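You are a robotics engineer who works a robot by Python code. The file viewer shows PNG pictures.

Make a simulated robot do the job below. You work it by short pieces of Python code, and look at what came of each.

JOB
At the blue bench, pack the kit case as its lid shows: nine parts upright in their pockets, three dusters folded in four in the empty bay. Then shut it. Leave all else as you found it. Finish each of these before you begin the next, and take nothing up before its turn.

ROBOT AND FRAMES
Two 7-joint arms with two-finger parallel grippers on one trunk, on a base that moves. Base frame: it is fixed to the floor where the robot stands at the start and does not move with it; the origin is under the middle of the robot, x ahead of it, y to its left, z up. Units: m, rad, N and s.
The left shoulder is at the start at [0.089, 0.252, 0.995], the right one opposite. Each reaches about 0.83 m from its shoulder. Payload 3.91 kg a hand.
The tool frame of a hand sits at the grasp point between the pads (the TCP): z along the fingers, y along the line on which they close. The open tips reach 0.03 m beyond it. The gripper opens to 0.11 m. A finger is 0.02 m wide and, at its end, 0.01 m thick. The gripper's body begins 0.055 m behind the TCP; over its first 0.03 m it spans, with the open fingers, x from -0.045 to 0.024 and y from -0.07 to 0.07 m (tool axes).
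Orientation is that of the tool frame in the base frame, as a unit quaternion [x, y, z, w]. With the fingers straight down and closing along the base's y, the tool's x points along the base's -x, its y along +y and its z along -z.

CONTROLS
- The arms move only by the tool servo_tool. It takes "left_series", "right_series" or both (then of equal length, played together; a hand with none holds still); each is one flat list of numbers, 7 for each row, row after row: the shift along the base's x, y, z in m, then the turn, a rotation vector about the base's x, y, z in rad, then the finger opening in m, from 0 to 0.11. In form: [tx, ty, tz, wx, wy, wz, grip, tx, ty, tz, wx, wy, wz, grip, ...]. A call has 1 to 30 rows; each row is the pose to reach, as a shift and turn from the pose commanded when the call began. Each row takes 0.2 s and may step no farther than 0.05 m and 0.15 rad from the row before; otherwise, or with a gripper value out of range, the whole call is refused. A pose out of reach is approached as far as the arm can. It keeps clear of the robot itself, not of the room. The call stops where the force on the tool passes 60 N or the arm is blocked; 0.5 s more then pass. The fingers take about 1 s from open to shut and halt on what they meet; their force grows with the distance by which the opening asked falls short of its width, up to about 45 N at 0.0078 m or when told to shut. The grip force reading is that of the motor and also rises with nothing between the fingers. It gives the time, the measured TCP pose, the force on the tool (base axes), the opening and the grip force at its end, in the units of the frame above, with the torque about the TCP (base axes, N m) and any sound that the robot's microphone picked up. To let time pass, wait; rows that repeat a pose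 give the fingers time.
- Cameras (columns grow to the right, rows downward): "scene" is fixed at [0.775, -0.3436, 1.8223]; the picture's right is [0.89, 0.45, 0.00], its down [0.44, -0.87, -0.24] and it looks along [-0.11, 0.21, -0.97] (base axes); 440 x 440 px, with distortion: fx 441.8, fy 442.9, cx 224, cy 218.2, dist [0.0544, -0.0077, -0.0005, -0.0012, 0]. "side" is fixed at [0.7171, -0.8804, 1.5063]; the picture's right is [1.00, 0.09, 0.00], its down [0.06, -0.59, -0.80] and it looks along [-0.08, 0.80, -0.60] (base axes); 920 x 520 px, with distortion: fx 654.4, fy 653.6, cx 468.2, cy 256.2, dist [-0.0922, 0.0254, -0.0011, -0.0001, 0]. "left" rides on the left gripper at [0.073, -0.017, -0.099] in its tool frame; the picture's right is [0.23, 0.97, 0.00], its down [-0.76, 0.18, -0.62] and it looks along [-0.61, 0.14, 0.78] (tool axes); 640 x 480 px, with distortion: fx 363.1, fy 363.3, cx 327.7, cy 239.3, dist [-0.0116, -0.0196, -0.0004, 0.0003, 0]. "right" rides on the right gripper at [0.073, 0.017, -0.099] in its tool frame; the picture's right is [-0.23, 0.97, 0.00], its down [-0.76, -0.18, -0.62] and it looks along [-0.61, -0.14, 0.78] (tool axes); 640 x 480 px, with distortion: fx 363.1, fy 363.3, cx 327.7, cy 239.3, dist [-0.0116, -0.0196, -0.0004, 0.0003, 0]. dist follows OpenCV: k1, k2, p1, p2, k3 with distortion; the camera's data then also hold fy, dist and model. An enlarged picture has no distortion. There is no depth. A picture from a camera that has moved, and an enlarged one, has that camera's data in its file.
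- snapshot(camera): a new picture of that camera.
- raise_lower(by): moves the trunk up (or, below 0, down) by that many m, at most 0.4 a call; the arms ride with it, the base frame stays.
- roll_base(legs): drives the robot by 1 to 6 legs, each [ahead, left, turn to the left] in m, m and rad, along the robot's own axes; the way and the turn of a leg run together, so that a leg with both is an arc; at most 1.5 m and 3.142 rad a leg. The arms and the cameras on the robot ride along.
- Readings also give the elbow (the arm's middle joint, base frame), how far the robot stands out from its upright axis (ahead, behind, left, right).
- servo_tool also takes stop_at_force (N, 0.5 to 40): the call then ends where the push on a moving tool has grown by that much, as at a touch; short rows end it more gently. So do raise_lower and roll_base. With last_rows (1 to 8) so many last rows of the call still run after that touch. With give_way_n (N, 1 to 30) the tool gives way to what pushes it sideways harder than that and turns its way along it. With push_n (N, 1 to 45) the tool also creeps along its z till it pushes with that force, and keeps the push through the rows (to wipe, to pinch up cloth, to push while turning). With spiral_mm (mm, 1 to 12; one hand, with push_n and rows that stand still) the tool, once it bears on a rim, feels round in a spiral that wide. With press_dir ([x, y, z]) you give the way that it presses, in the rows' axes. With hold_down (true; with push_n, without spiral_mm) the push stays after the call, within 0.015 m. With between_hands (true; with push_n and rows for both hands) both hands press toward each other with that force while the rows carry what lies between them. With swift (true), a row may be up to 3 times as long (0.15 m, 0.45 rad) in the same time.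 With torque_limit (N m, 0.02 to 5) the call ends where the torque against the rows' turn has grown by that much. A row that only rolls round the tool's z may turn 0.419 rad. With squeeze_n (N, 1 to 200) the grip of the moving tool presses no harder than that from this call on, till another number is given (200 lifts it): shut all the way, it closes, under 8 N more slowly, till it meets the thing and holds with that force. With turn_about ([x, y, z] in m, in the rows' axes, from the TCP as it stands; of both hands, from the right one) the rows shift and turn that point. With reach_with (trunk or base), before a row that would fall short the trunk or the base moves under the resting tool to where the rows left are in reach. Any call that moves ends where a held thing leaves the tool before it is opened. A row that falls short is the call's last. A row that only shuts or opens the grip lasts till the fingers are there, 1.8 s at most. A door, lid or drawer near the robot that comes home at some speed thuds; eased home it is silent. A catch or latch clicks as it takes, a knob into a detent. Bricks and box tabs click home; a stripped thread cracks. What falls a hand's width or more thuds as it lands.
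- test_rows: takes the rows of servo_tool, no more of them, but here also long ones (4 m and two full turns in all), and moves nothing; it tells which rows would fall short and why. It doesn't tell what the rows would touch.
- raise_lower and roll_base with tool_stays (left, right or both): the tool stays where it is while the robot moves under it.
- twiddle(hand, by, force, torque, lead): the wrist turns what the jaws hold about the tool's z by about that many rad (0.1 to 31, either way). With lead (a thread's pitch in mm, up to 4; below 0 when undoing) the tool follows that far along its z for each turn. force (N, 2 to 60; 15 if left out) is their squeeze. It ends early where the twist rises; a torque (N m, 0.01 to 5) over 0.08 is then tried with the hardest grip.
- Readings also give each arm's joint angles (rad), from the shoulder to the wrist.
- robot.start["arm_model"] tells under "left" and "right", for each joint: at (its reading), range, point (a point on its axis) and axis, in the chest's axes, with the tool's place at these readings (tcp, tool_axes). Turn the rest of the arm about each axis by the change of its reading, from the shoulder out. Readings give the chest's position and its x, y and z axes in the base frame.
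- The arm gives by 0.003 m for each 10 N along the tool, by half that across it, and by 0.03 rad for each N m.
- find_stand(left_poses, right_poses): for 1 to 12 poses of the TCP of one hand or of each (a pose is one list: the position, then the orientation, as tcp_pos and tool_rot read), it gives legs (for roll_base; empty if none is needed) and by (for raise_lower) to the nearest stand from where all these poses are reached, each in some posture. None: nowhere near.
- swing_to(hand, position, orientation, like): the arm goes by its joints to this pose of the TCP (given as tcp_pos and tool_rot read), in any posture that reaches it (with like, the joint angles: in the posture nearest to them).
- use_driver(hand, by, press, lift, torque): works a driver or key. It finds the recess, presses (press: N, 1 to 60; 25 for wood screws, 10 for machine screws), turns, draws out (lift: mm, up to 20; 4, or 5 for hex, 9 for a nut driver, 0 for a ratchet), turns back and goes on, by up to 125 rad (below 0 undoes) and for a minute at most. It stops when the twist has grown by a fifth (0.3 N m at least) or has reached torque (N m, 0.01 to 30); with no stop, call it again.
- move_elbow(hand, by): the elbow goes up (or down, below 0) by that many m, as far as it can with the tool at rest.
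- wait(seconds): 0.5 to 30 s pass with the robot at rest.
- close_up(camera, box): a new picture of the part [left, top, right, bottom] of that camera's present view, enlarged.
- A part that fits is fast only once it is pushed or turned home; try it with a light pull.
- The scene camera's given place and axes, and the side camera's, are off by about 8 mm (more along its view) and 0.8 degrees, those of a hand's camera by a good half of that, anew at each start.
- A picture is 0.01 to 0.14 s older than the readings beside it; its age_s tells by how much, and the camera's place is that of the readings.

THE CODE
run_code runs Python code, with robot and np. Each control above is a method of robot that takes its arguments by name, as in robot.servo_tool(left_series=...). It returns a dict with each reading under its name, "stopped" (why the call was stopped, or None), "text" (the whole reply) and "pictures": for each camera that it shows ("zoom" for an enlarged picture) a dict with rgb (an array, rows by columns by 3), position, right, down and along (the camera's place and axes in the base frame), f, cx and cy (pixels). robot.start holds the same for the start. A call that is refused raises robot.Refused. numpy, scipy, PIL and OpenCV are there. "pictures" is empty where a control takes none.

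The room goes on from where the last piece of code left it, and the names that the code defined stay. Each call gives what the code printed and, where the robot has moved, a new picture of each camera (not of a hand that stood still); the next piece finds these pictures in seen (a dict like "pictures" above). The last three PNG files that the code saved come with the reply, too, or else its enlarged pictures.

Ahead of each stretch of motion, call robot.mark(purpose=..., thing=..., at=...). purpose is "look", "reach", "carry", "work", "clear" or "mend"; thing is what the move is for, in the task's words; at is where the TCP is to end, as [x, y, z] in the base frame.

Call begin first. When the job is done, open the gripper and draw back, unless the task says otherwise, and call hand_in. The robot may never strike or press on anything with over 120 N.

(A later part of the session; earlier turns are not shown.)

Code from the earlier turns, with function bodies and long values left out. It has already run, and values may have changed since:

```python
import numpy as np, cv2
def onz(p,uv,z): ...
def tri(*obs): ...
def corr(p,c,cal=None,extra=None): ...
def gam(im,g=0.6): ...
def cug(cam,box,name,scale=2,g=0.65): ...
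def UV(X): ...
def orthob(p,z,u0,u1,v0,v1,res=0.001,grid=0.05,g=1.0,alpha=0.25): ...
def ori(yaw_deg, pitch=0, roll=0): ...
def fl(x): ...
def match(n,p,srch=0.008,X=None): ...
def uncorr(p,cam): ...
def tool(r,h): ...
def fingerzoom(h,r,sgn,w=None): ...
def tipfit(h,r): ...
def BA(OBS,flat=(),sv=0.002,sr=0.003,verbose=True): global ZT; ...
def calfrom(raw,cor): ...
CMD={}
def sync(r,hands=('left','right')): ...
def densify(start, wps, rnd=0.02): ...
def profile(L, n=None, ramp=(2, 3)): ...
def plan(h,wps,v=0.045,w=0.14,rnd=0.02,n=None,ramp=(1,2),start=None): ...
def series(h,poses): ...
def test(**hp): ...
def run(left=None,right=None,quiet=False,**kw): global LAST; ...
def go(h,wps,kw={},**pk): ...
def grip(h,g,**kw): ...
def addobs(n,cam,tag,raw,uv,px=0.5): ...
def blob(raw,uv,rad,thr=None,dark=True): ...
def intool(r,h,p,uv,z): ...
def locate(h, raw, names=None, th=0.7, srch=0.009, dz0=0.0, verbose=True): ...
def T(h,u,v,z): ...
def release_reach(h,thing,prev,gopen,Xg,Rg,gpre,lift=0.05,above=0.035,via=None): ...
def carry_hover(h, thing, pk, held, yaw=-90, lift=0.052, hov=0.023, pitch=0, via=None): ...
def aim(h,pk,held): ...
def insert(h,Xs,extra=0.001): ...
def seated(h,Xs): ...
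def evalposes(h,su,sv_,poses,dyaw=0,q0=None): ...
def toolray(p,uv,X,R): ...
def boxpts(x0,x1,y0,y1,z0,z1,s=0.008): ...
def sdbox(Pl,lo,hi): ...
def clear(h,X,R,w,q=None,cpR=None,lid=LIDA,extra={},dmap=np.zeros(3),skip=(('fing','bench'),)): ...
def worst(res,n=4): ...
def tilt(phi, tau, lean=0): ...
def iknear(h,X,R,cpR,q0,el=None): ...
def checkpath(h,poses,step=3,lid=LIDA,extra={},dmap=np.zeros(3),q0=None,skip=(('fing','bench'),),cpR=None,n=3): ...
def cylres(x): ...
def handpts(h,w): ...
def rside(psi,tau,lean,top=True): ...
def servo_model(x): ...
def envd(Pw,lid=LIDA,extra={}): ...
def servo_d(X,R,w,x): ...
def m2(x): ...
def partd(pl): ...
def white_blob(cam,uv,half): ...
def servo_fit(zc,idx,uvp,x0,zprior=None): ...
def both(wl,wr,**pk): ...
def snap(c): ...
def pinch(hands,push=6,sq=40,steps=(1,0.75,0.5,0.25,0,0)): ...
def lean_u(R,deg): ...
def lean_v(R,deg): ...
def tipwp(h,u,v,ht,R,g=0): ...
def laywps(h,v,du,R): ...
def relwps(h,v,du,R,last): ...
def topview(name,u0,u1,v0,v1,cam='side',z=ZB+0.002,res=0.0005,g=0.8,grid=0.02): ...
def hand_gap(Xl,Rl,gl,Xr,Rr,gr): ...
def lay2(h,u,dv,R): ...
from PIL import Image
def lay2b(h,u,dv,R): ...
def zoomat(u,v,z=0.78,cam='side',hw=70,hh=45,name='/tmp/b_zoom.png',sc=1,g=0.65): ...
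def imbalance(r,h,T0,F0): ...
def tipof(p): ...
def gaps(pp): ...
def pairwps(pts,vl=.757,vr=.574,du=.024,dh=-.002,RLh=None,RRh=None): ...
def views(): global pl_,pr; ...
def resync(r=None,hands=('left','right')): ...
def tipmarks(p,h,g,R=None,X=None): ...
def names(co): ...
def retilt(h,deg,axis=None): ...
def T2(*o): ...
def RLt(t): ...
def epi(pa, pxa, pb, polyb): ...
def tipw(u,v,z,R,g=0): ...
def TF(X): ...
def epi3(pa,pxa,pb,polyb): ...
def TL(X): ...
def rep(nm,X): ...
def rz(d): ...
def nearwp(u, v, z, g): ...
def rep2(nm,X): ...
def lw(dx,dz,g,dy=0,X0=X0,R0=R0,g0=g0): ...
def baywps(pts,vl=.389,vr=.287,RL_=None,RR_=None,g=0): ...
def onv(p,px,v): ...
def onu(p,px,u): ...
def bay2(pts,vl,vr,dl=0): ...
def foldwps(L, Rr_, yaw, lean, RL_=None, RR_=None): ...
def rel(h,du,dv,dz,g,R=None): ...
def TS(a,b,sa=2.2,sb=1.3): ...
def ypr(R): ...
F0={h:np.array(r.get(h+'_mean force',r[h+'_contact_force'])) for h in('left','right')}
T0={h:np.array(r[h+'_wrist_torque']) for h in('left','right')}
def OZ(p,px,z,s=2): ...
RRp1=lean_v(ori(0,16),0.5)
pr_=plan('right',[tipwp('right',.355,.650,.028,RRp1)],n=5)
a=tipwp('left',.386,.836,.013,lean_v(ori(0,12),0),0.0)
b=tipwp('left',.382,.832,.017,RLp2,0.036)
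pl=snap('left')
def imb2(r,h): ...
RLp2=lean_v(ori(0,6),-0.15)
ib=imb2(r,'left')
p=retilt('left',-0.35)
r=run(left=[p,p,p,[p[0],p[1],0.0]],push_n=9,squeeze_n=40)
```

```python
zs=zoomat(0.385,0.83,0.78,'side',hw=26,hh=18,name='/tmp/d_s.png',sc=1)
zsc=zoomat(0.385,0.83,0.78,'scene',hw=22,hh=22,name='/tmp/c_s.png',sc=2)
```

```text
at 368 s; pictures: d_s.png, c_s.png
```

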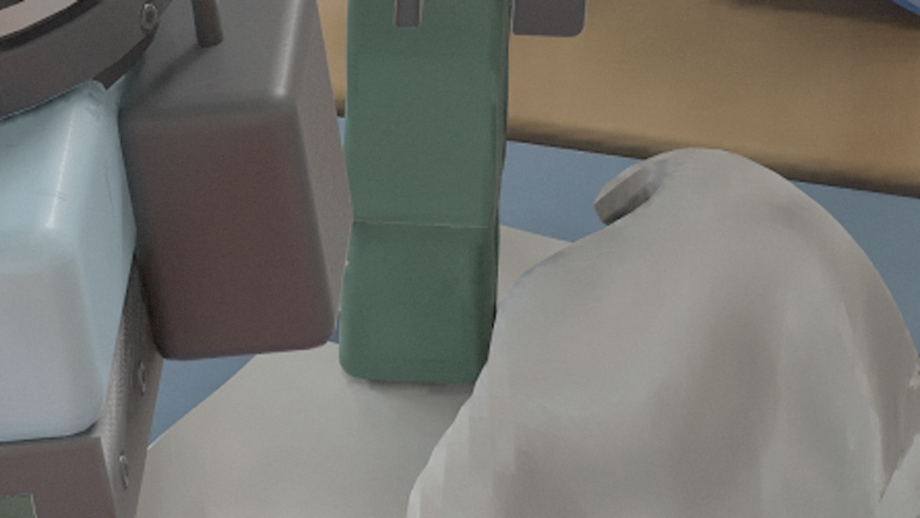

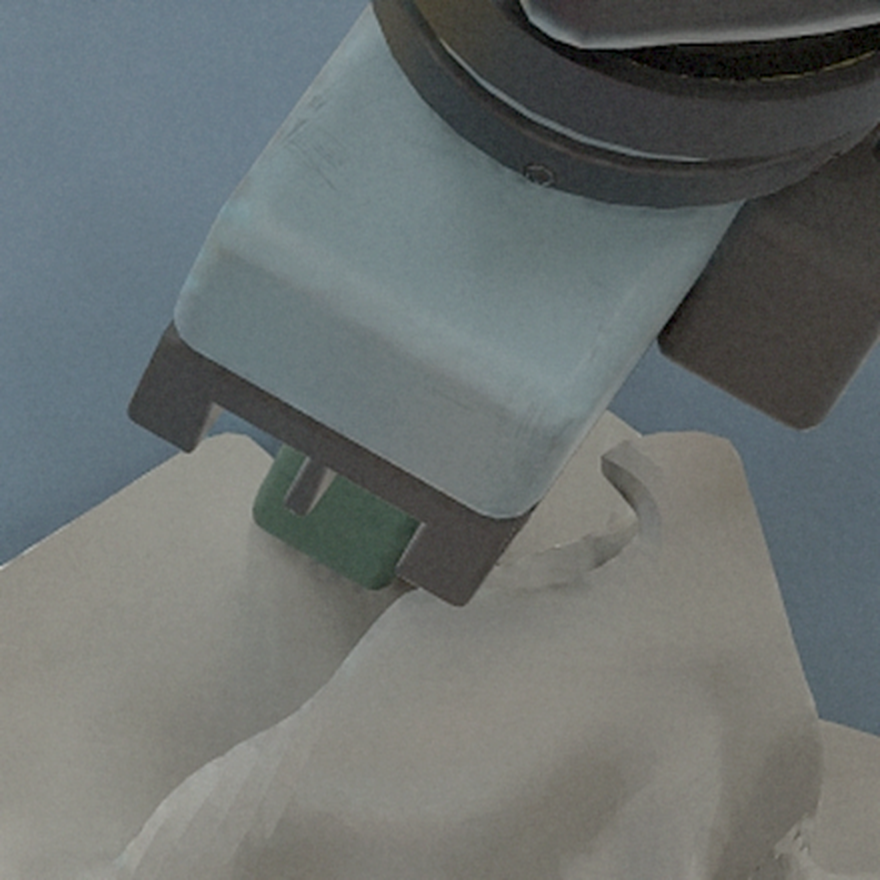

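```python
RLm=lean_u(ori(90),45)
for nm,RRx in (('y0',lean_v(ori(0,10),22)),('y-45',lean_v(ori(-45,0),28)),('y-90',lean_v(ori(-90),35))):
    b=tipwp('right',.352,.648,.055,RRx)
    print(nm,[np.round(hand_gap(*tipwp('left',u,.745,h,RLm,.034),*b),3) for u,h in ((.365,.025),(.32,.06),(.365,.04))])
    checkpath('right',[b],step=1)
wl=[tipwp('left',.375,.827,.03,ori(5,10),.01),tipwp('left',.32,.79,.07,lean_u(ori(50),30),.03),tipwp('left',.31,.75,.065,RLm,.034),tipwp('left',.365,.745,.025,RLm,.034)]
pl_=plan('left',wl,v=0.03)
q_=checkpath('left',pl_,step=3); print(np.round(q_,2))
```

```text
y0 [array([0.013, 0.219]), array([0.003, 0.234]), array([0.006, 0.214])]
0 [347. 638. 847.] e0.000 m0.80 el [0.11 0.34 1.04] [('body-bench', 108), ('cam-bench', 146), ('body-case', 149)]
y-45 [array([0.036, 0.253]), array([0.038, 0.274]), array([0.021, 0.249])]
0 [352. 636. 846.] e0.000 m0.76 el [0.11 0.36 1.02] [('body-bench', 103), ('body-case', 137), ('wrist-lid', 144)]
y-90 [array([0.026, 0.268]), array([0.06 , 0.289]), array([0.029, 0.265])]
0 [352. 633. 844.] e0.000 m0.81 el [0.1  0.35 1.  ] [('body-bench', 99), ('wrist-lid', 128), ('body-lid', 135)]
0 [374. 827. 809.] e0.000 m0.56 el [0.13 1.03 1.1 ] [('fore-shelf', 37), ('elbow-shelf', 60), ('wrist-shelf', 81)]
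3 [343. 811. 836.] e0.000 m0.50 el [0.13 1.05 1.14] [('fore-shelf', 46), ('wrist-shelf', 75), ('elbow-shelf', 79)]
6 [313. 793. 853.] e0.000 m0.48 el [0.12 1.06 1.15] [('fore-shelf', 82), ('elbow-shelf', 103), ('body-bench', 110)]
9 [300. 772. 853.] e0.000 m0.52 el [0.13 1.05 1.14] [('body-bench', 96), ('fore-shelf', 111), ('elbow-shelf', 117)]
12 [295. 751. 846.] e0.000 m0.41 el [0.13 1.03 1.1 ] [('body-bench', 80), ('elbow-shelf', 130), ('fore-shelf', 130)]
15 [346. 745. 808.] e0.000 m0.38 el [0.14 1.01 1.08] [('body-bench', 42), ('cam-bench', 105), ('fore-shelf', 123)]
[ 2.08  0.22 -2.01  1.61 -2.48  1.15  0.22]
at 368 s; pictures: none, as the robot has not moved
```

```python
RRx=lean_v(ori(-60,0),32)
wl=[tipwp('left',.378,.827,.03,ori(3,9),.004),tipwp('left',.32,.80,.065,lean_u(ori(45),28),.03),tipwp('left',.295,.757,.075,RLm,.036)]
wr=[tipwp('right',.352,.648,.045,lean_v(ori(-25,10),18)),tipwp('right',.348,.645,.06,RRx)]
pp=both(wl,wr,v=0.03,w=0.14)
g_=gaps(pp); print(len(pp['left']),g_); t=test(**pp); assert 'every row' in t and min(a for a,b in g_)>22
robot.mark(purpose='reach',thing='grey duster edge middle',at=fl(wl[-1][0]))
r=run(**pp); resync(hands=('left',))
pl=snap('left'); pr=snap('right')
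for c,p in (('left',pl),('right',pr)):
    Image.fromarray(gam(p['rgb'],0.7)).resize((1280,960),Image.LANCZOS).save('/tmp/a_%s.png'%c)
zsc=zoomat(0.42,0.76,0.785,'scene',hw=45,hh=52,name='/tmp/c_s.png',sc=2.2)
```

```text
14 [(61, 179), (59, 174), (56, 169), (50, 164), (46, 161), (47, 158), (47, 156), (48, 150), (53, 144), (57, 139), (62, 134), (68, 129), (73, 126), (76, 124)]
t=372.0 stopped=None
  left uvz [275.7 757.3 853.5] ypr [ 89.6  -0.2 -44.8] w 0.0339 gf 0.0 F [1.0, -1.4, -0.2] q [ 2.14  0.33 -1.96  1.94 -2.48  1.36  0.3 ] el [0.13 1.05 1.1 ]
  right uvz [347.9 630.3 849.6] ypr [-55.6 -27.2  17.3] w 0.0018 gf 45.0 F [0.2, -0.1, -0.4] q [ 1.8   0.45 -1.33  1.24 -1.43  1.22 -1.43] el [0.1  0.34 1.01]
   > left joints allow a turn about the tool's z of: [3.84, -3.316] | right joints allow a turn about the tool's z of: [4.538, -1.571]
at 372 s; pictures: scene, right, left, side, a_left.png, a_right.png, c_s.png
```

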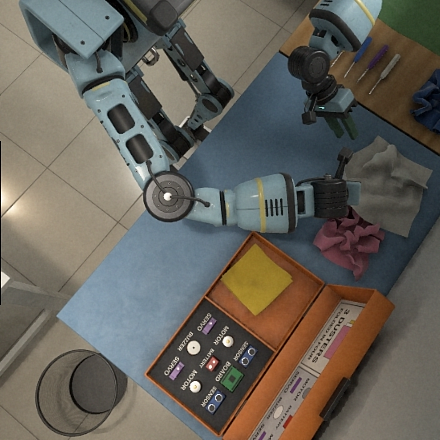

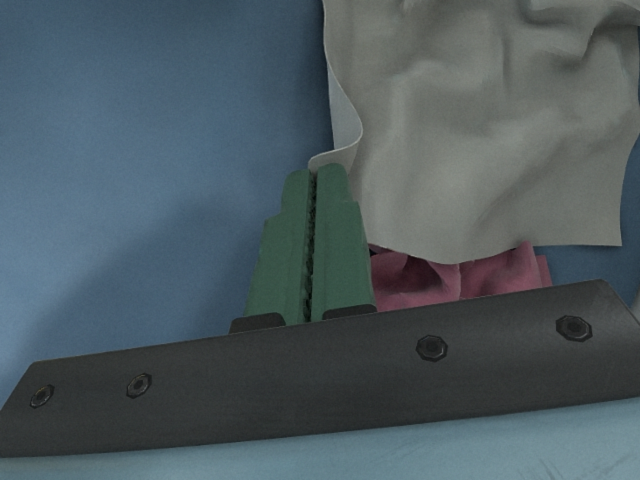

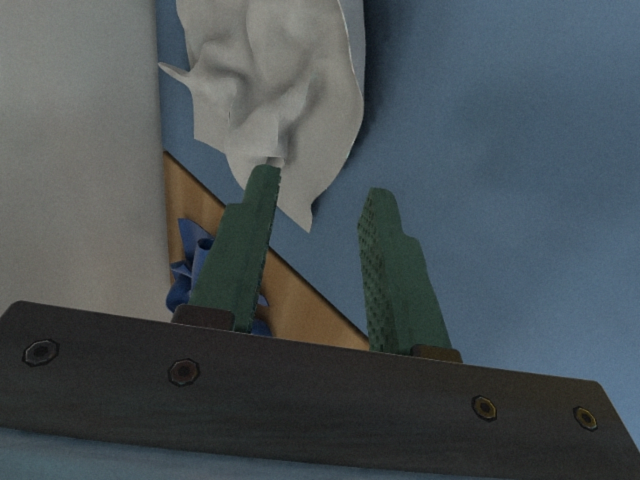

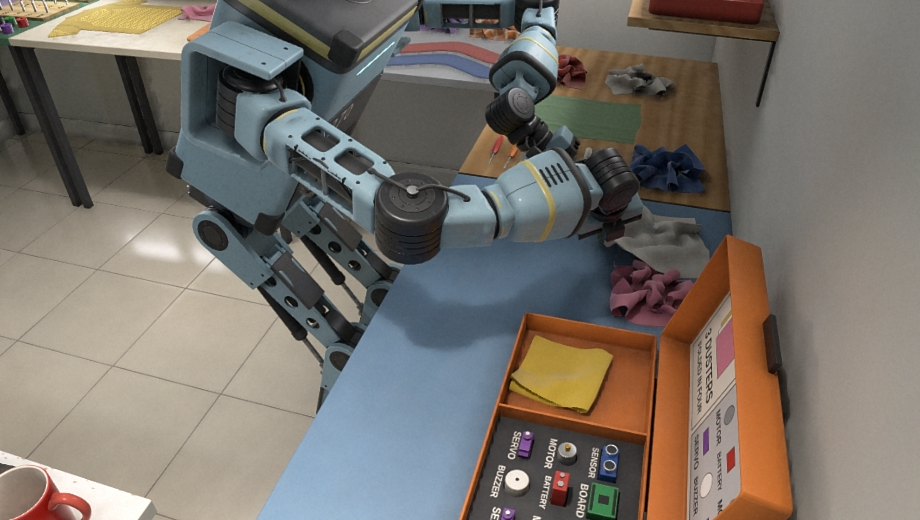

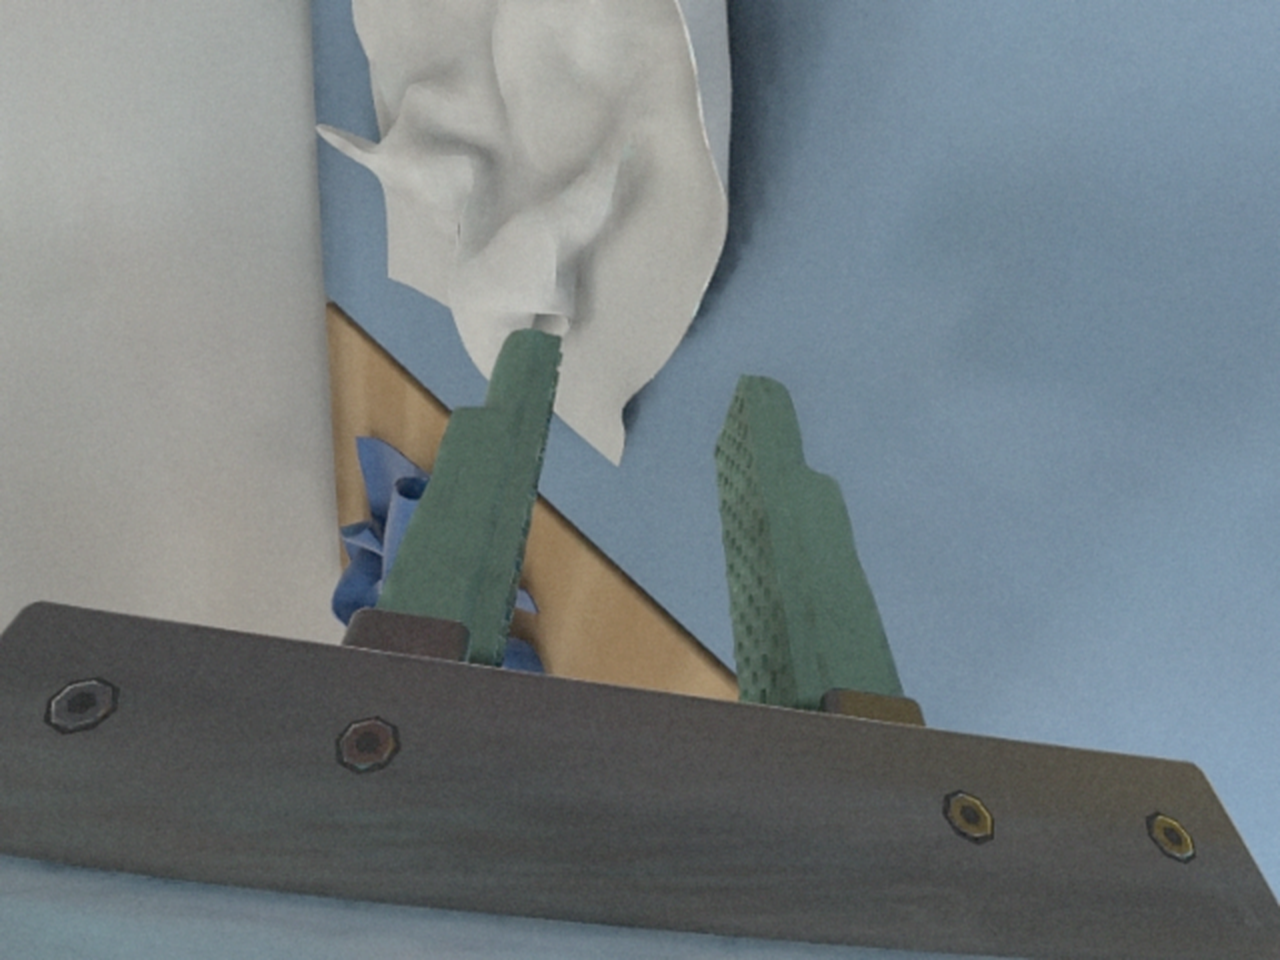

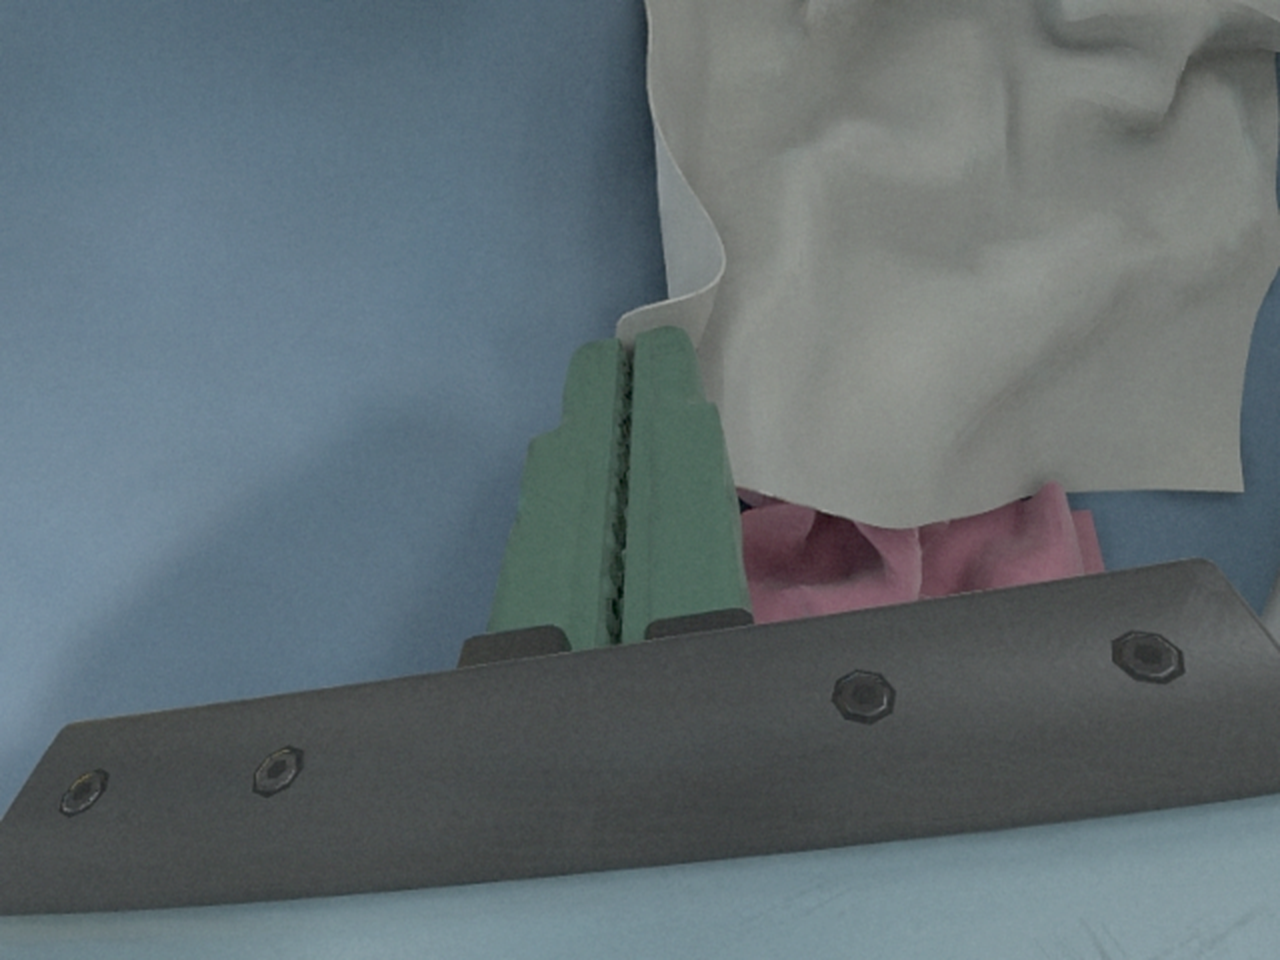

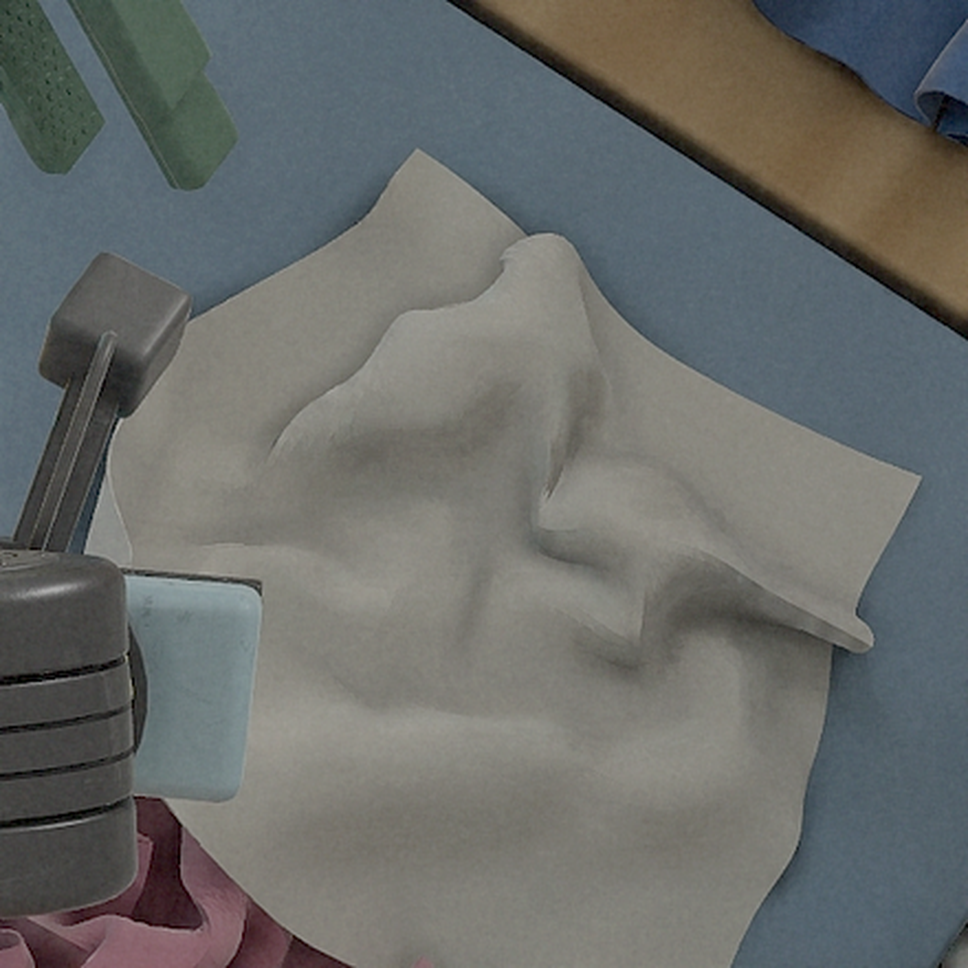

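```python
zl=corr(cug('left',[260,0,420,240],'/tmp/a_l.png',2,0.7),'left')
zsc=zoomat(0.365,0.775,0.79,'scene',hw=30,hh=32,name='/tmp/c_s.png',sc=2.2)
zr=corr(cug('right',[270,0,400,190],'/tmp/b_r.png',2,0.7),'right')
```

```text
at 372 s; pictures: a_l.png, c_s.png, b_r.png
```

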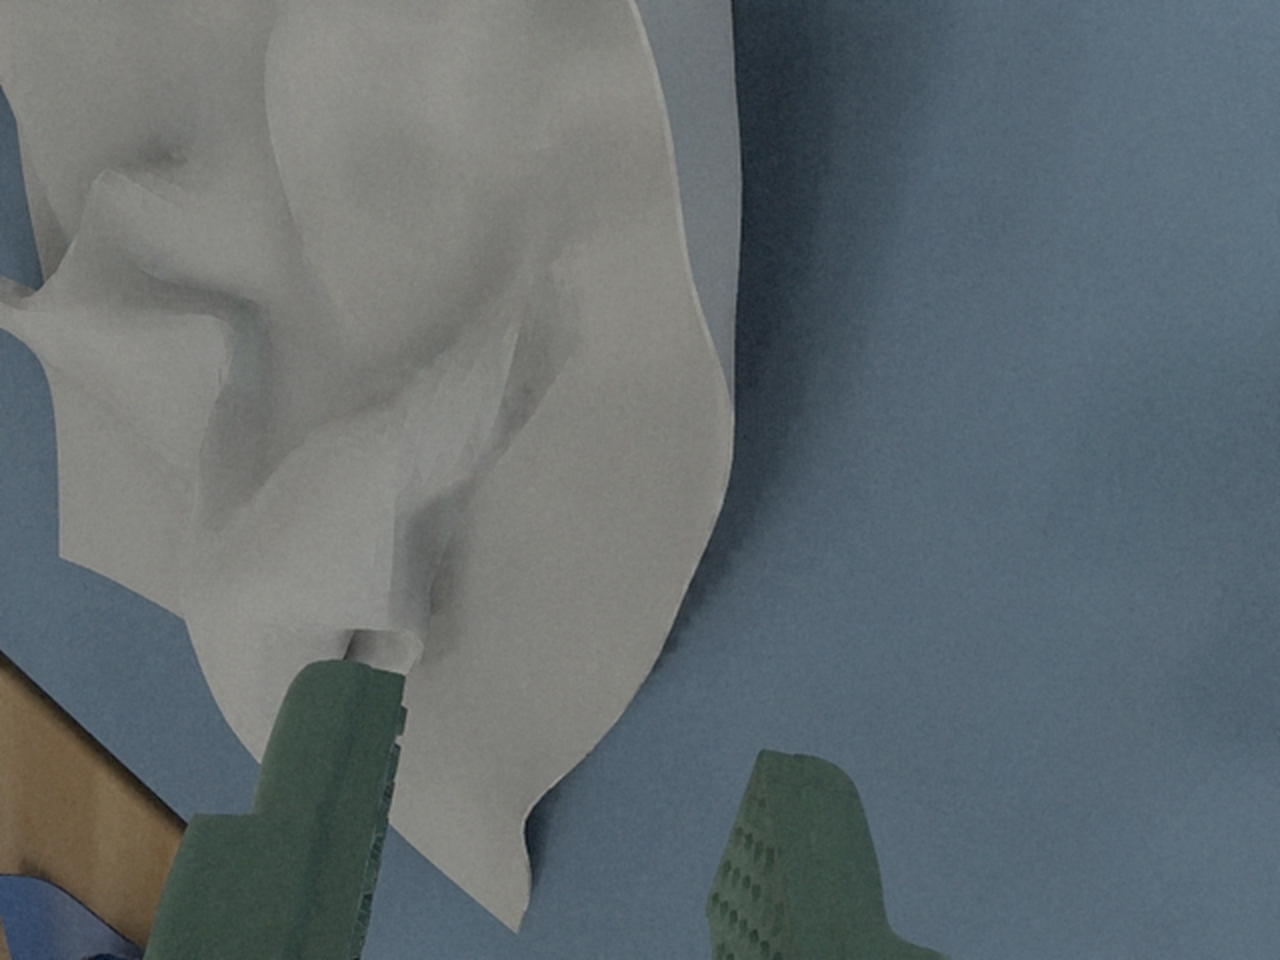

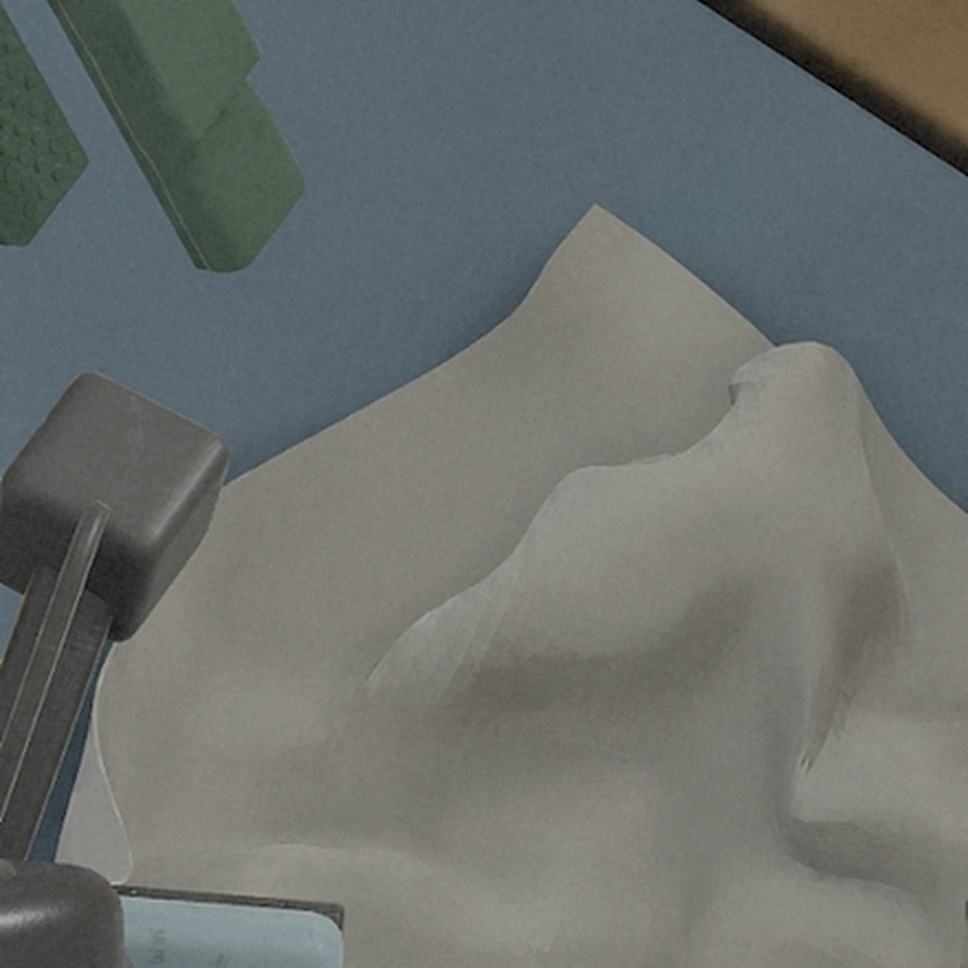

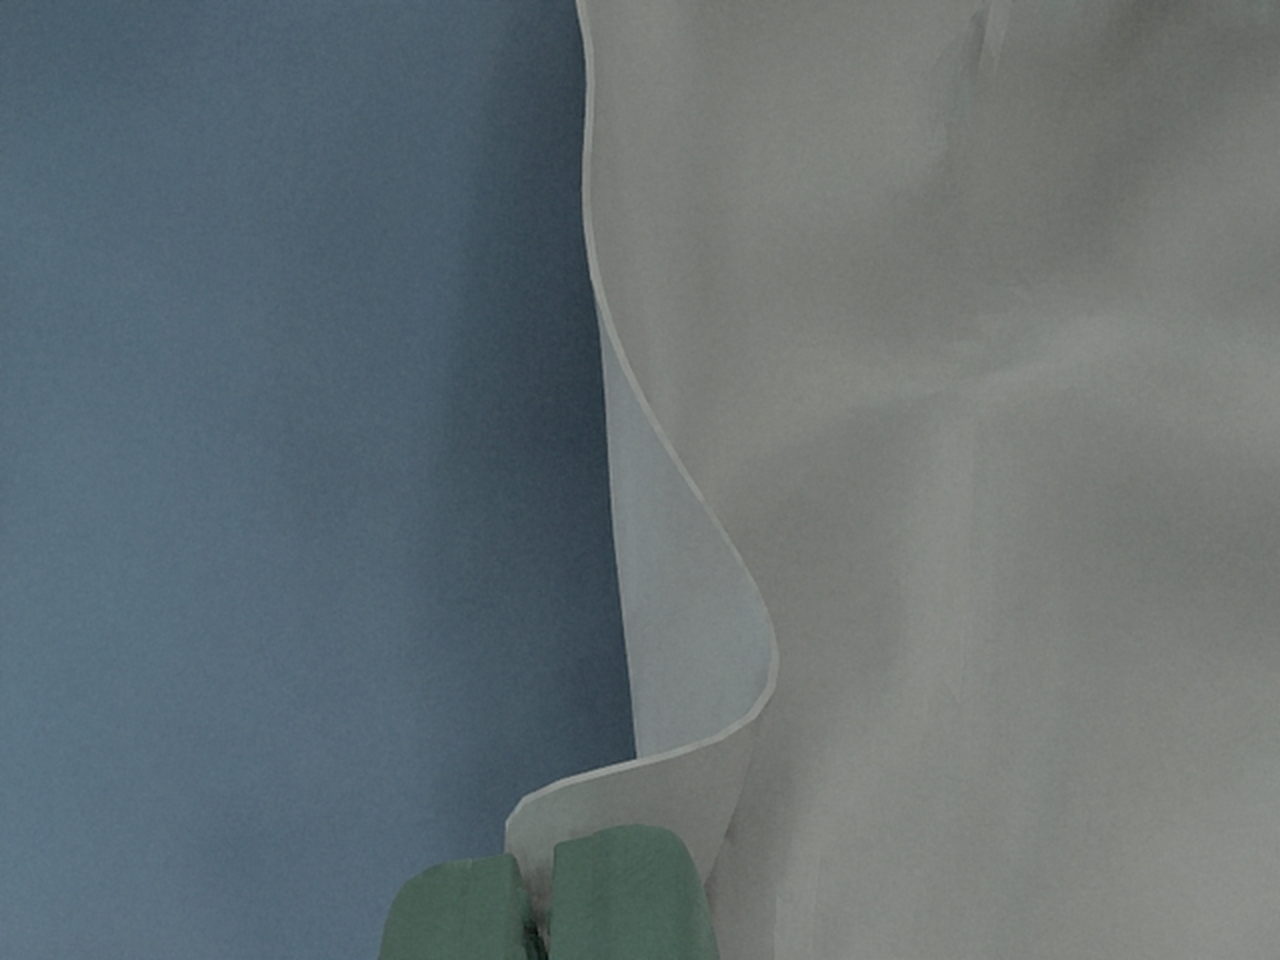

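```python
h2=lambda L,s=2: [(x/s,y/s) for x,y in L]
pl2=h2([(519,932),(531,880),(525,820),(560,780),(612,727),(655,665),(690,585),(720,510),(732,440),(718,365),(692,280),(676,170),(657,70),(634,0)])
psc=h2([(596,204),(552,256),(520,308),(470,346),(400,388),(310,437),(228,484),(150,570),(110,650),(95,700),(104,770),(122,820),(133,860)],2.2)
prr=h2([(580,0),(591,70),(585,190),(594,280),(630,375),(700,495),(755,580),(774,650),(755,715),(700,745),(600,770),(530,797),(508,825)])
XA,e=tri((zl,pl2[0]),(zsc,psc[0])); print('A',np.round(UV(XA)*1000),e)
print('A on bench by left',np.round(UV(onz(zl,pl2[0],.7665))*1000),'scene',np.round(UV(onz(zsc,psc[0],.7695))*1000))
E=[XA]+[epi3(zl,p,zsc,psc) for p in pl2[1:]]
s=np.concatenate([[0],np.cumsum(np.linalg.norm(np.diff(E,axis=0),axis=1))])
for p,X,si in zip(pl2,E,s):
    X2=epi3(zl,p,zr,prr); print(np.round(UV(X)*1000),round(si*1000),' L+R:',np.round(UV(X2)*1000))
```

```text
A [353. 845. 763.] [0.0005, 0.0005]
A on bench by left [350. 841. 766.] scene [353. 842. 770.]
[353. 845. 763.] 0  L+R: [315. 751. 818.]
[352. 831. 764.] 14  L+R: [319. 752. 810.]
[353. 816. 770.] 30  L+R: [322. 751. 807.]
[350. 807. 767.] 40  L+R: [325. 754. 797.]
[344. 794. 764.] 54  L+R: [328. 757. 783.]
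[338. 779. 766.] 71  L+R: [330. 757. 772.]
[332. 762. 771.] 90  L+R: [332. 753. 766.]
[330. 749. 772.] 102  L+R: [333. 747. 766.]
[329. 739. 775.] 113  L+R: [332. 740. 771.]
[329. 729. 782.] 125  L+R: [335. 731. 775.]
[330. 719. 791.] 138  L+R: [336. 721. 784.]
[332. 708. 796.] 151  L+R: [338. 710. 788.]
[334. 700. 801.] 160  L+R: [344. 701. 789.]
[337. 694. 803.] 167  L+R: [349. 696. 790.]
at 372 s; pictures: none, as the robot has not moved
```

```python
RLm=lean_v(lean_u(ori(90),20),-28); RRx2=lean_v(ori(-65,0),36)
wl=[tipw(.318,.742,.848,RLm,.03)]; wr=[tipwp('right',.345,.640,.095,RRx2)]
pp=both(wl,wr,v=0.02,w=0.12)
g_=gaps(pp); print(len(pp['left']),g_,hand_gap(*tipw(.34,.714,.80,RLm,.03),*wr[0])); t=test(**pp); assert 'every row' in t and min(a for a,b in g_)>22
checkpath('left',pp['left']+[tipw(.34,.714,.80,RLm,.03)],step=3)
robot.mark(purpose='reach',thing='grey duster edge middle',at=fl(wl[-1][0]))
r=run(**pp)
pl=snap('left'); pr=snap('right')
for c,p in (('left',pl),('right',pr)):
    Image.fromarray(gam(p['rgb'],0.7)).resize((1280,960),Image.LANCZOS).save('/tmp/a_%s.png'%c)
zsc=zoomat(0.365,0.775,0.79,'scene',hw=30,hh=32,name='/tmp/c_s.png',sc=2.2)
```

```text
7 [(73, 122), (66, 118), (61, 115), (61, 112), (68, 109), (74, 107), (77, 106)] (np.float64(0.05769333161783085), np.float64(0.31233467521093483))
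0 [280. 757. 855.] e0.000 m0.43 el [0.13 1.06 1.1 ] [('body-bench', 93), ('elbow-shelf', 135), ('fore-shelf', 135)]
3 [297. 755. 864.] e0.000 m0.67 el [0.12 1.09 1.1 ] [('fore-shelf', 100), ('body-bench', 111), ('wrist-shelf', 120)]
6 [309. 754. 870.] e0.000 m0.79 el [0.11 1.11 1.09] [('fore-shelf', 72), ('wrist-shelf', 77), ('elbow-shelf', 110)]
7 [331. 726. 822.] e0.000 m0.78 el [0.12 1.07 1.06] [('body-bench', 75), ('fore-shelf', 89), ('elbow-shelf', 110)]
t=374.0 stopped=None
  left uvz [309.1 753.  869.5] ypr [ 90.2 -28.3 -20.1] w 0.0308 gf 0.0 F [-0.6, -0.5, 0.8] q [ 2.09  0.53 -1.76  1.73 -1.84  0.82 -0.16] el [0.11 1.11 1.09]
  right uvz [345.5 623.9 883.8] ypr [-60.  -32.   16.8] w 0.0018 gf 45.0 F [-0.2, 0.3, -0.3] q [ 1.83  0.5  -1.28  1.28 -1.37  1.25 -1.34] el [0.1  0.33 1.02]
   > left joints allow a turn about the tool's z of: [2.793, -3.316] | right joints allow a turn about the tool's z of: [4.887, -1.571]
at 374 s; pictures: scene, right, left, side, a_left.png, a_right.png, c_s.png
```

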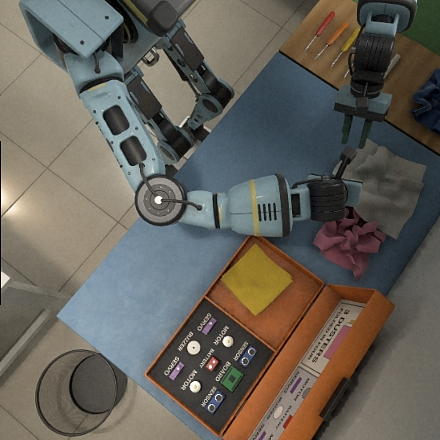

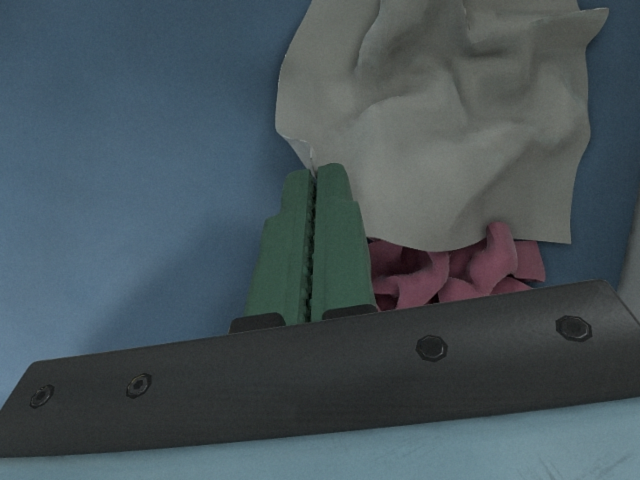

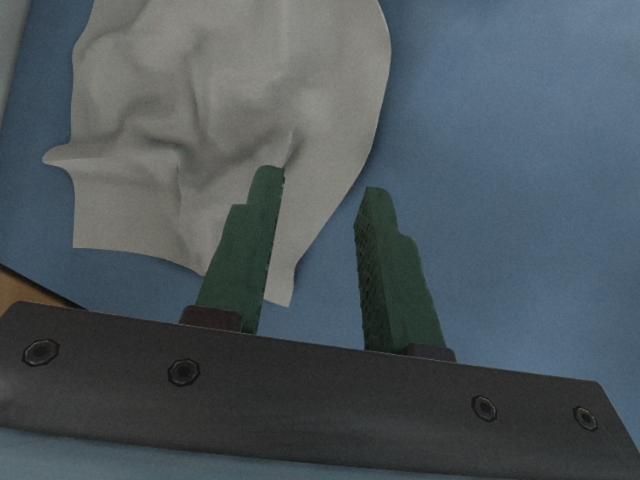

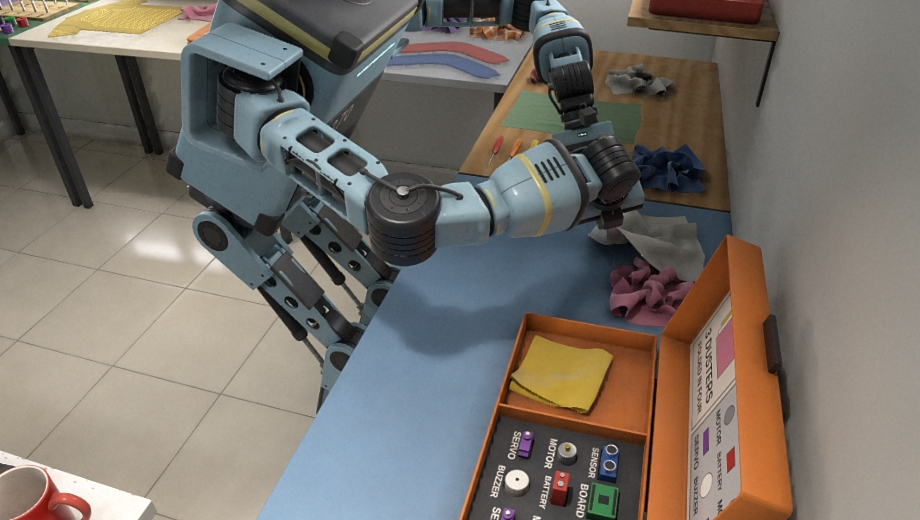

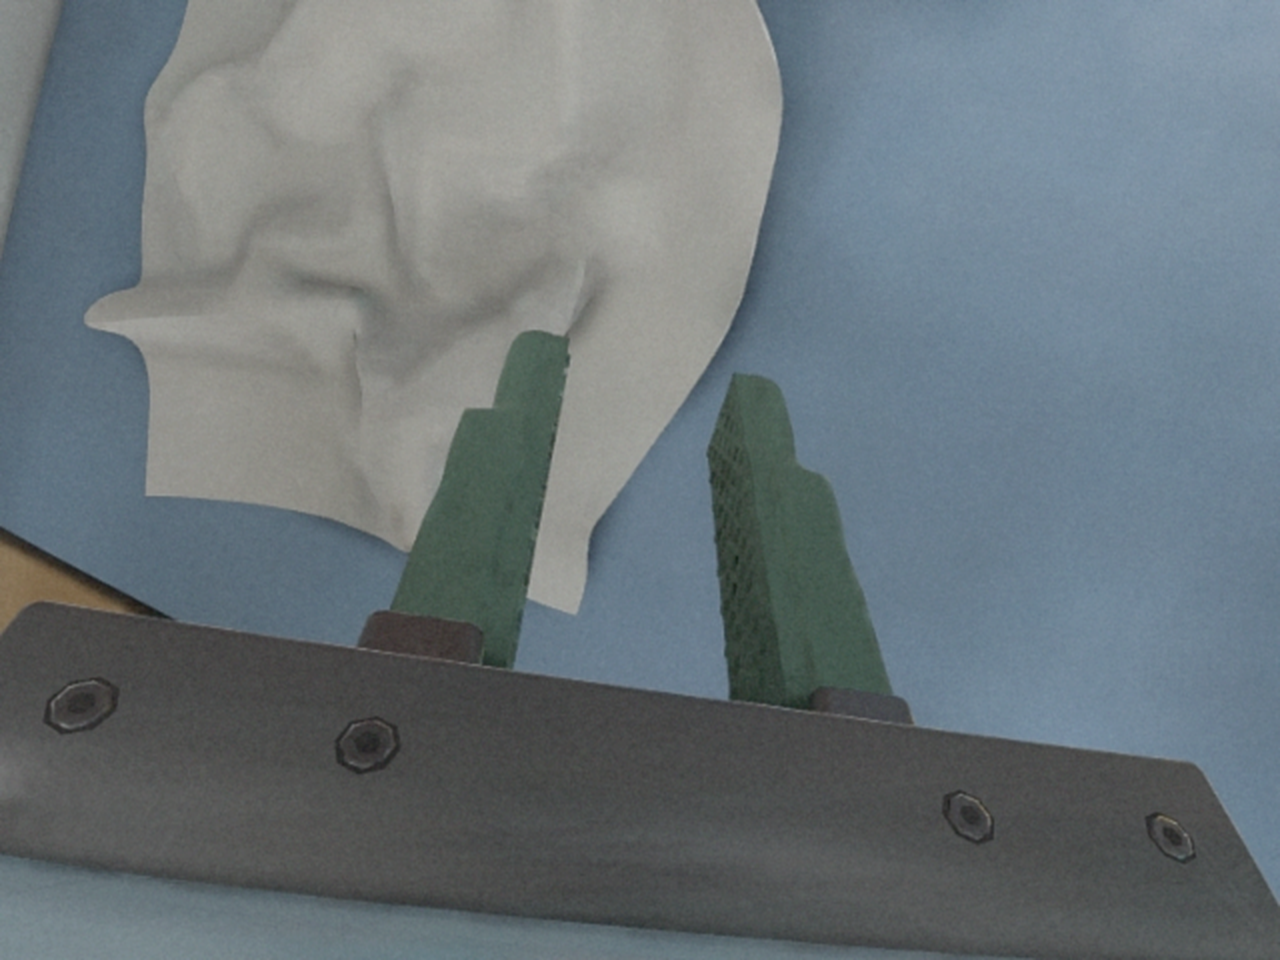

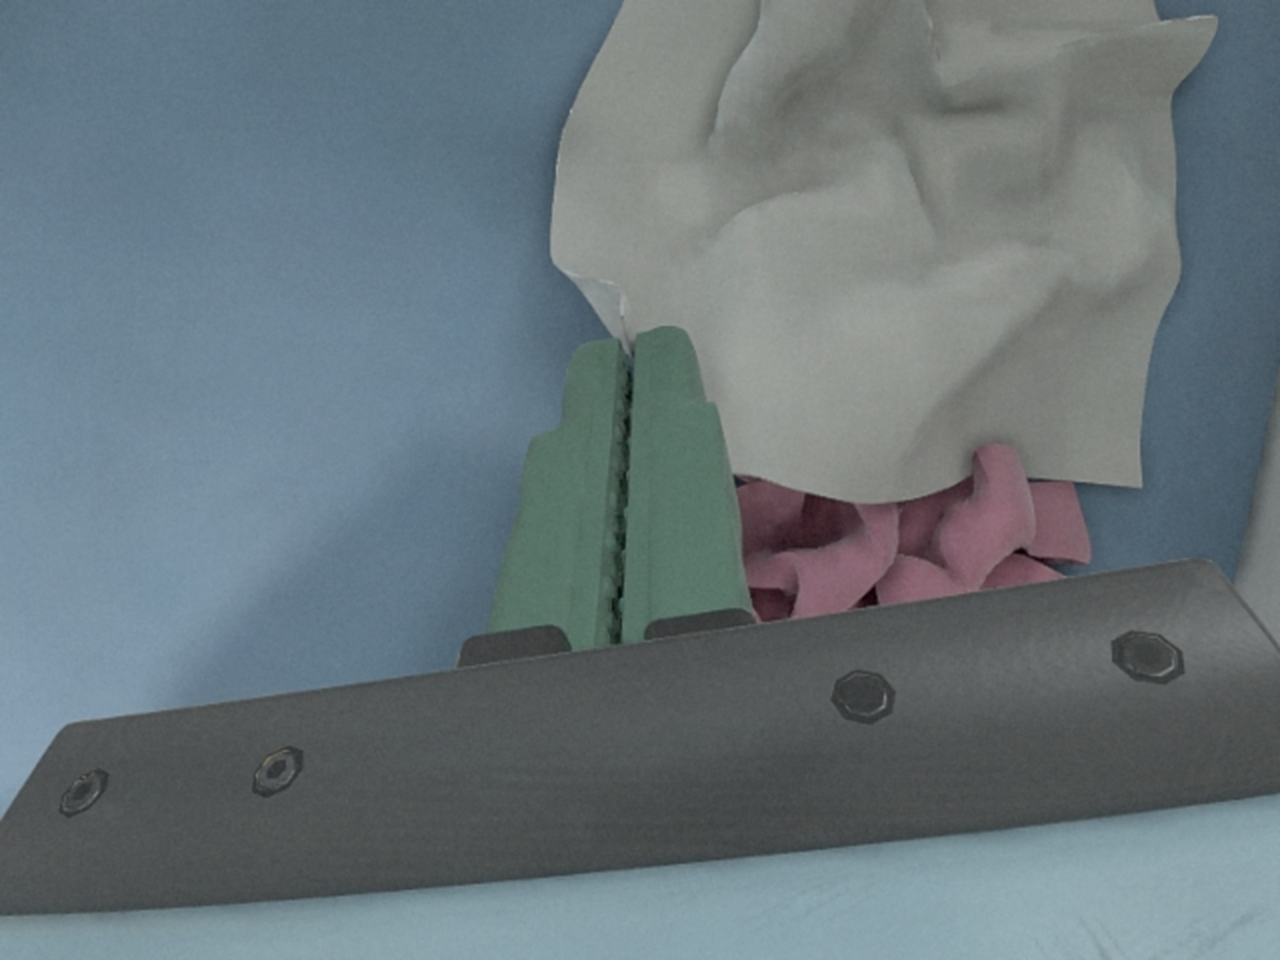

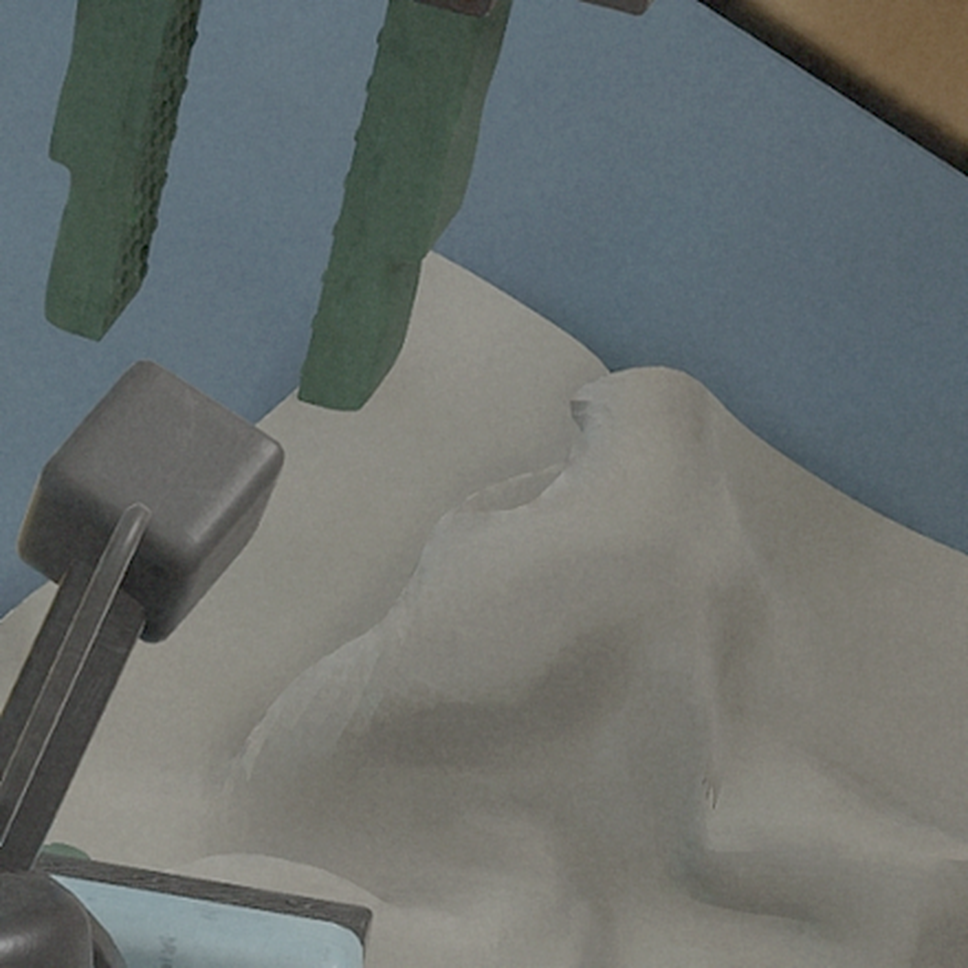

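```python
pl2=h2([(576,613),(586,575),(592,530),(620,490),(680,410),(720,350),(745,290),(760,220),(775,150),(783,100),(776,50),(755,0)])
prr=h2([(622,0),(595,60),(568,118),(555,185),(551,250),(560,266),(590,277),(618,284),(624,320)])
E=[onz(pl,p,.7665) for p in pl2]
s=np.concatenate([[0],np.cumsum(np.linalg.norm(np.diff(E,axis=0),axis=1))])
for p,X,si in zip(pl2,E,s):
    X2=epi3(pl,p,pr,prr); print(np.round(UV(X)*1000),round(si*1000),' L+R:',np.round(UV(X2)*1000))
zs=zoomat(0.33,0.71,0.80,'side',hw=40,hh=28,name='/tmp/d_s.png',sc=1)
zr=corr(cug('right',[250,50,370,190],'/tmp/b_r.png',2,0.7),'right')
```

```text
[330. 820. 766.] 0  L+R: [335. 846. 657.]
[331. 806. 766.] 13  L+R: [334. 823. 687.]
[335. 792. 766.] 28  L+R: [333. 796. 726.]
[331. 776. 766.] 45  L+R: [330. 777. 749.]
[322. 745. 766.] 77  L+R: [322. 745. 768.]
[317. 724. 766.] 99  L+R: [317. 724. 771.]
[317. 705. 766.] 118  L+R: [316. 706. 774.]
[320. 684. 766.] 138  L+R: [318. 689. 787.]
[324. 664. 766.] 159  L+R: [320. 674. 798.]
[327. 651. 766.] 173  L+R: [320. 669. 818.]
[334. 638. 766.] 187  L+R: [322. 666. 833.]
[345. 627. 766.] 203  L+R: [323. 670. 859.]
at 374 s; pictures: d_s.png, b_r.png
```

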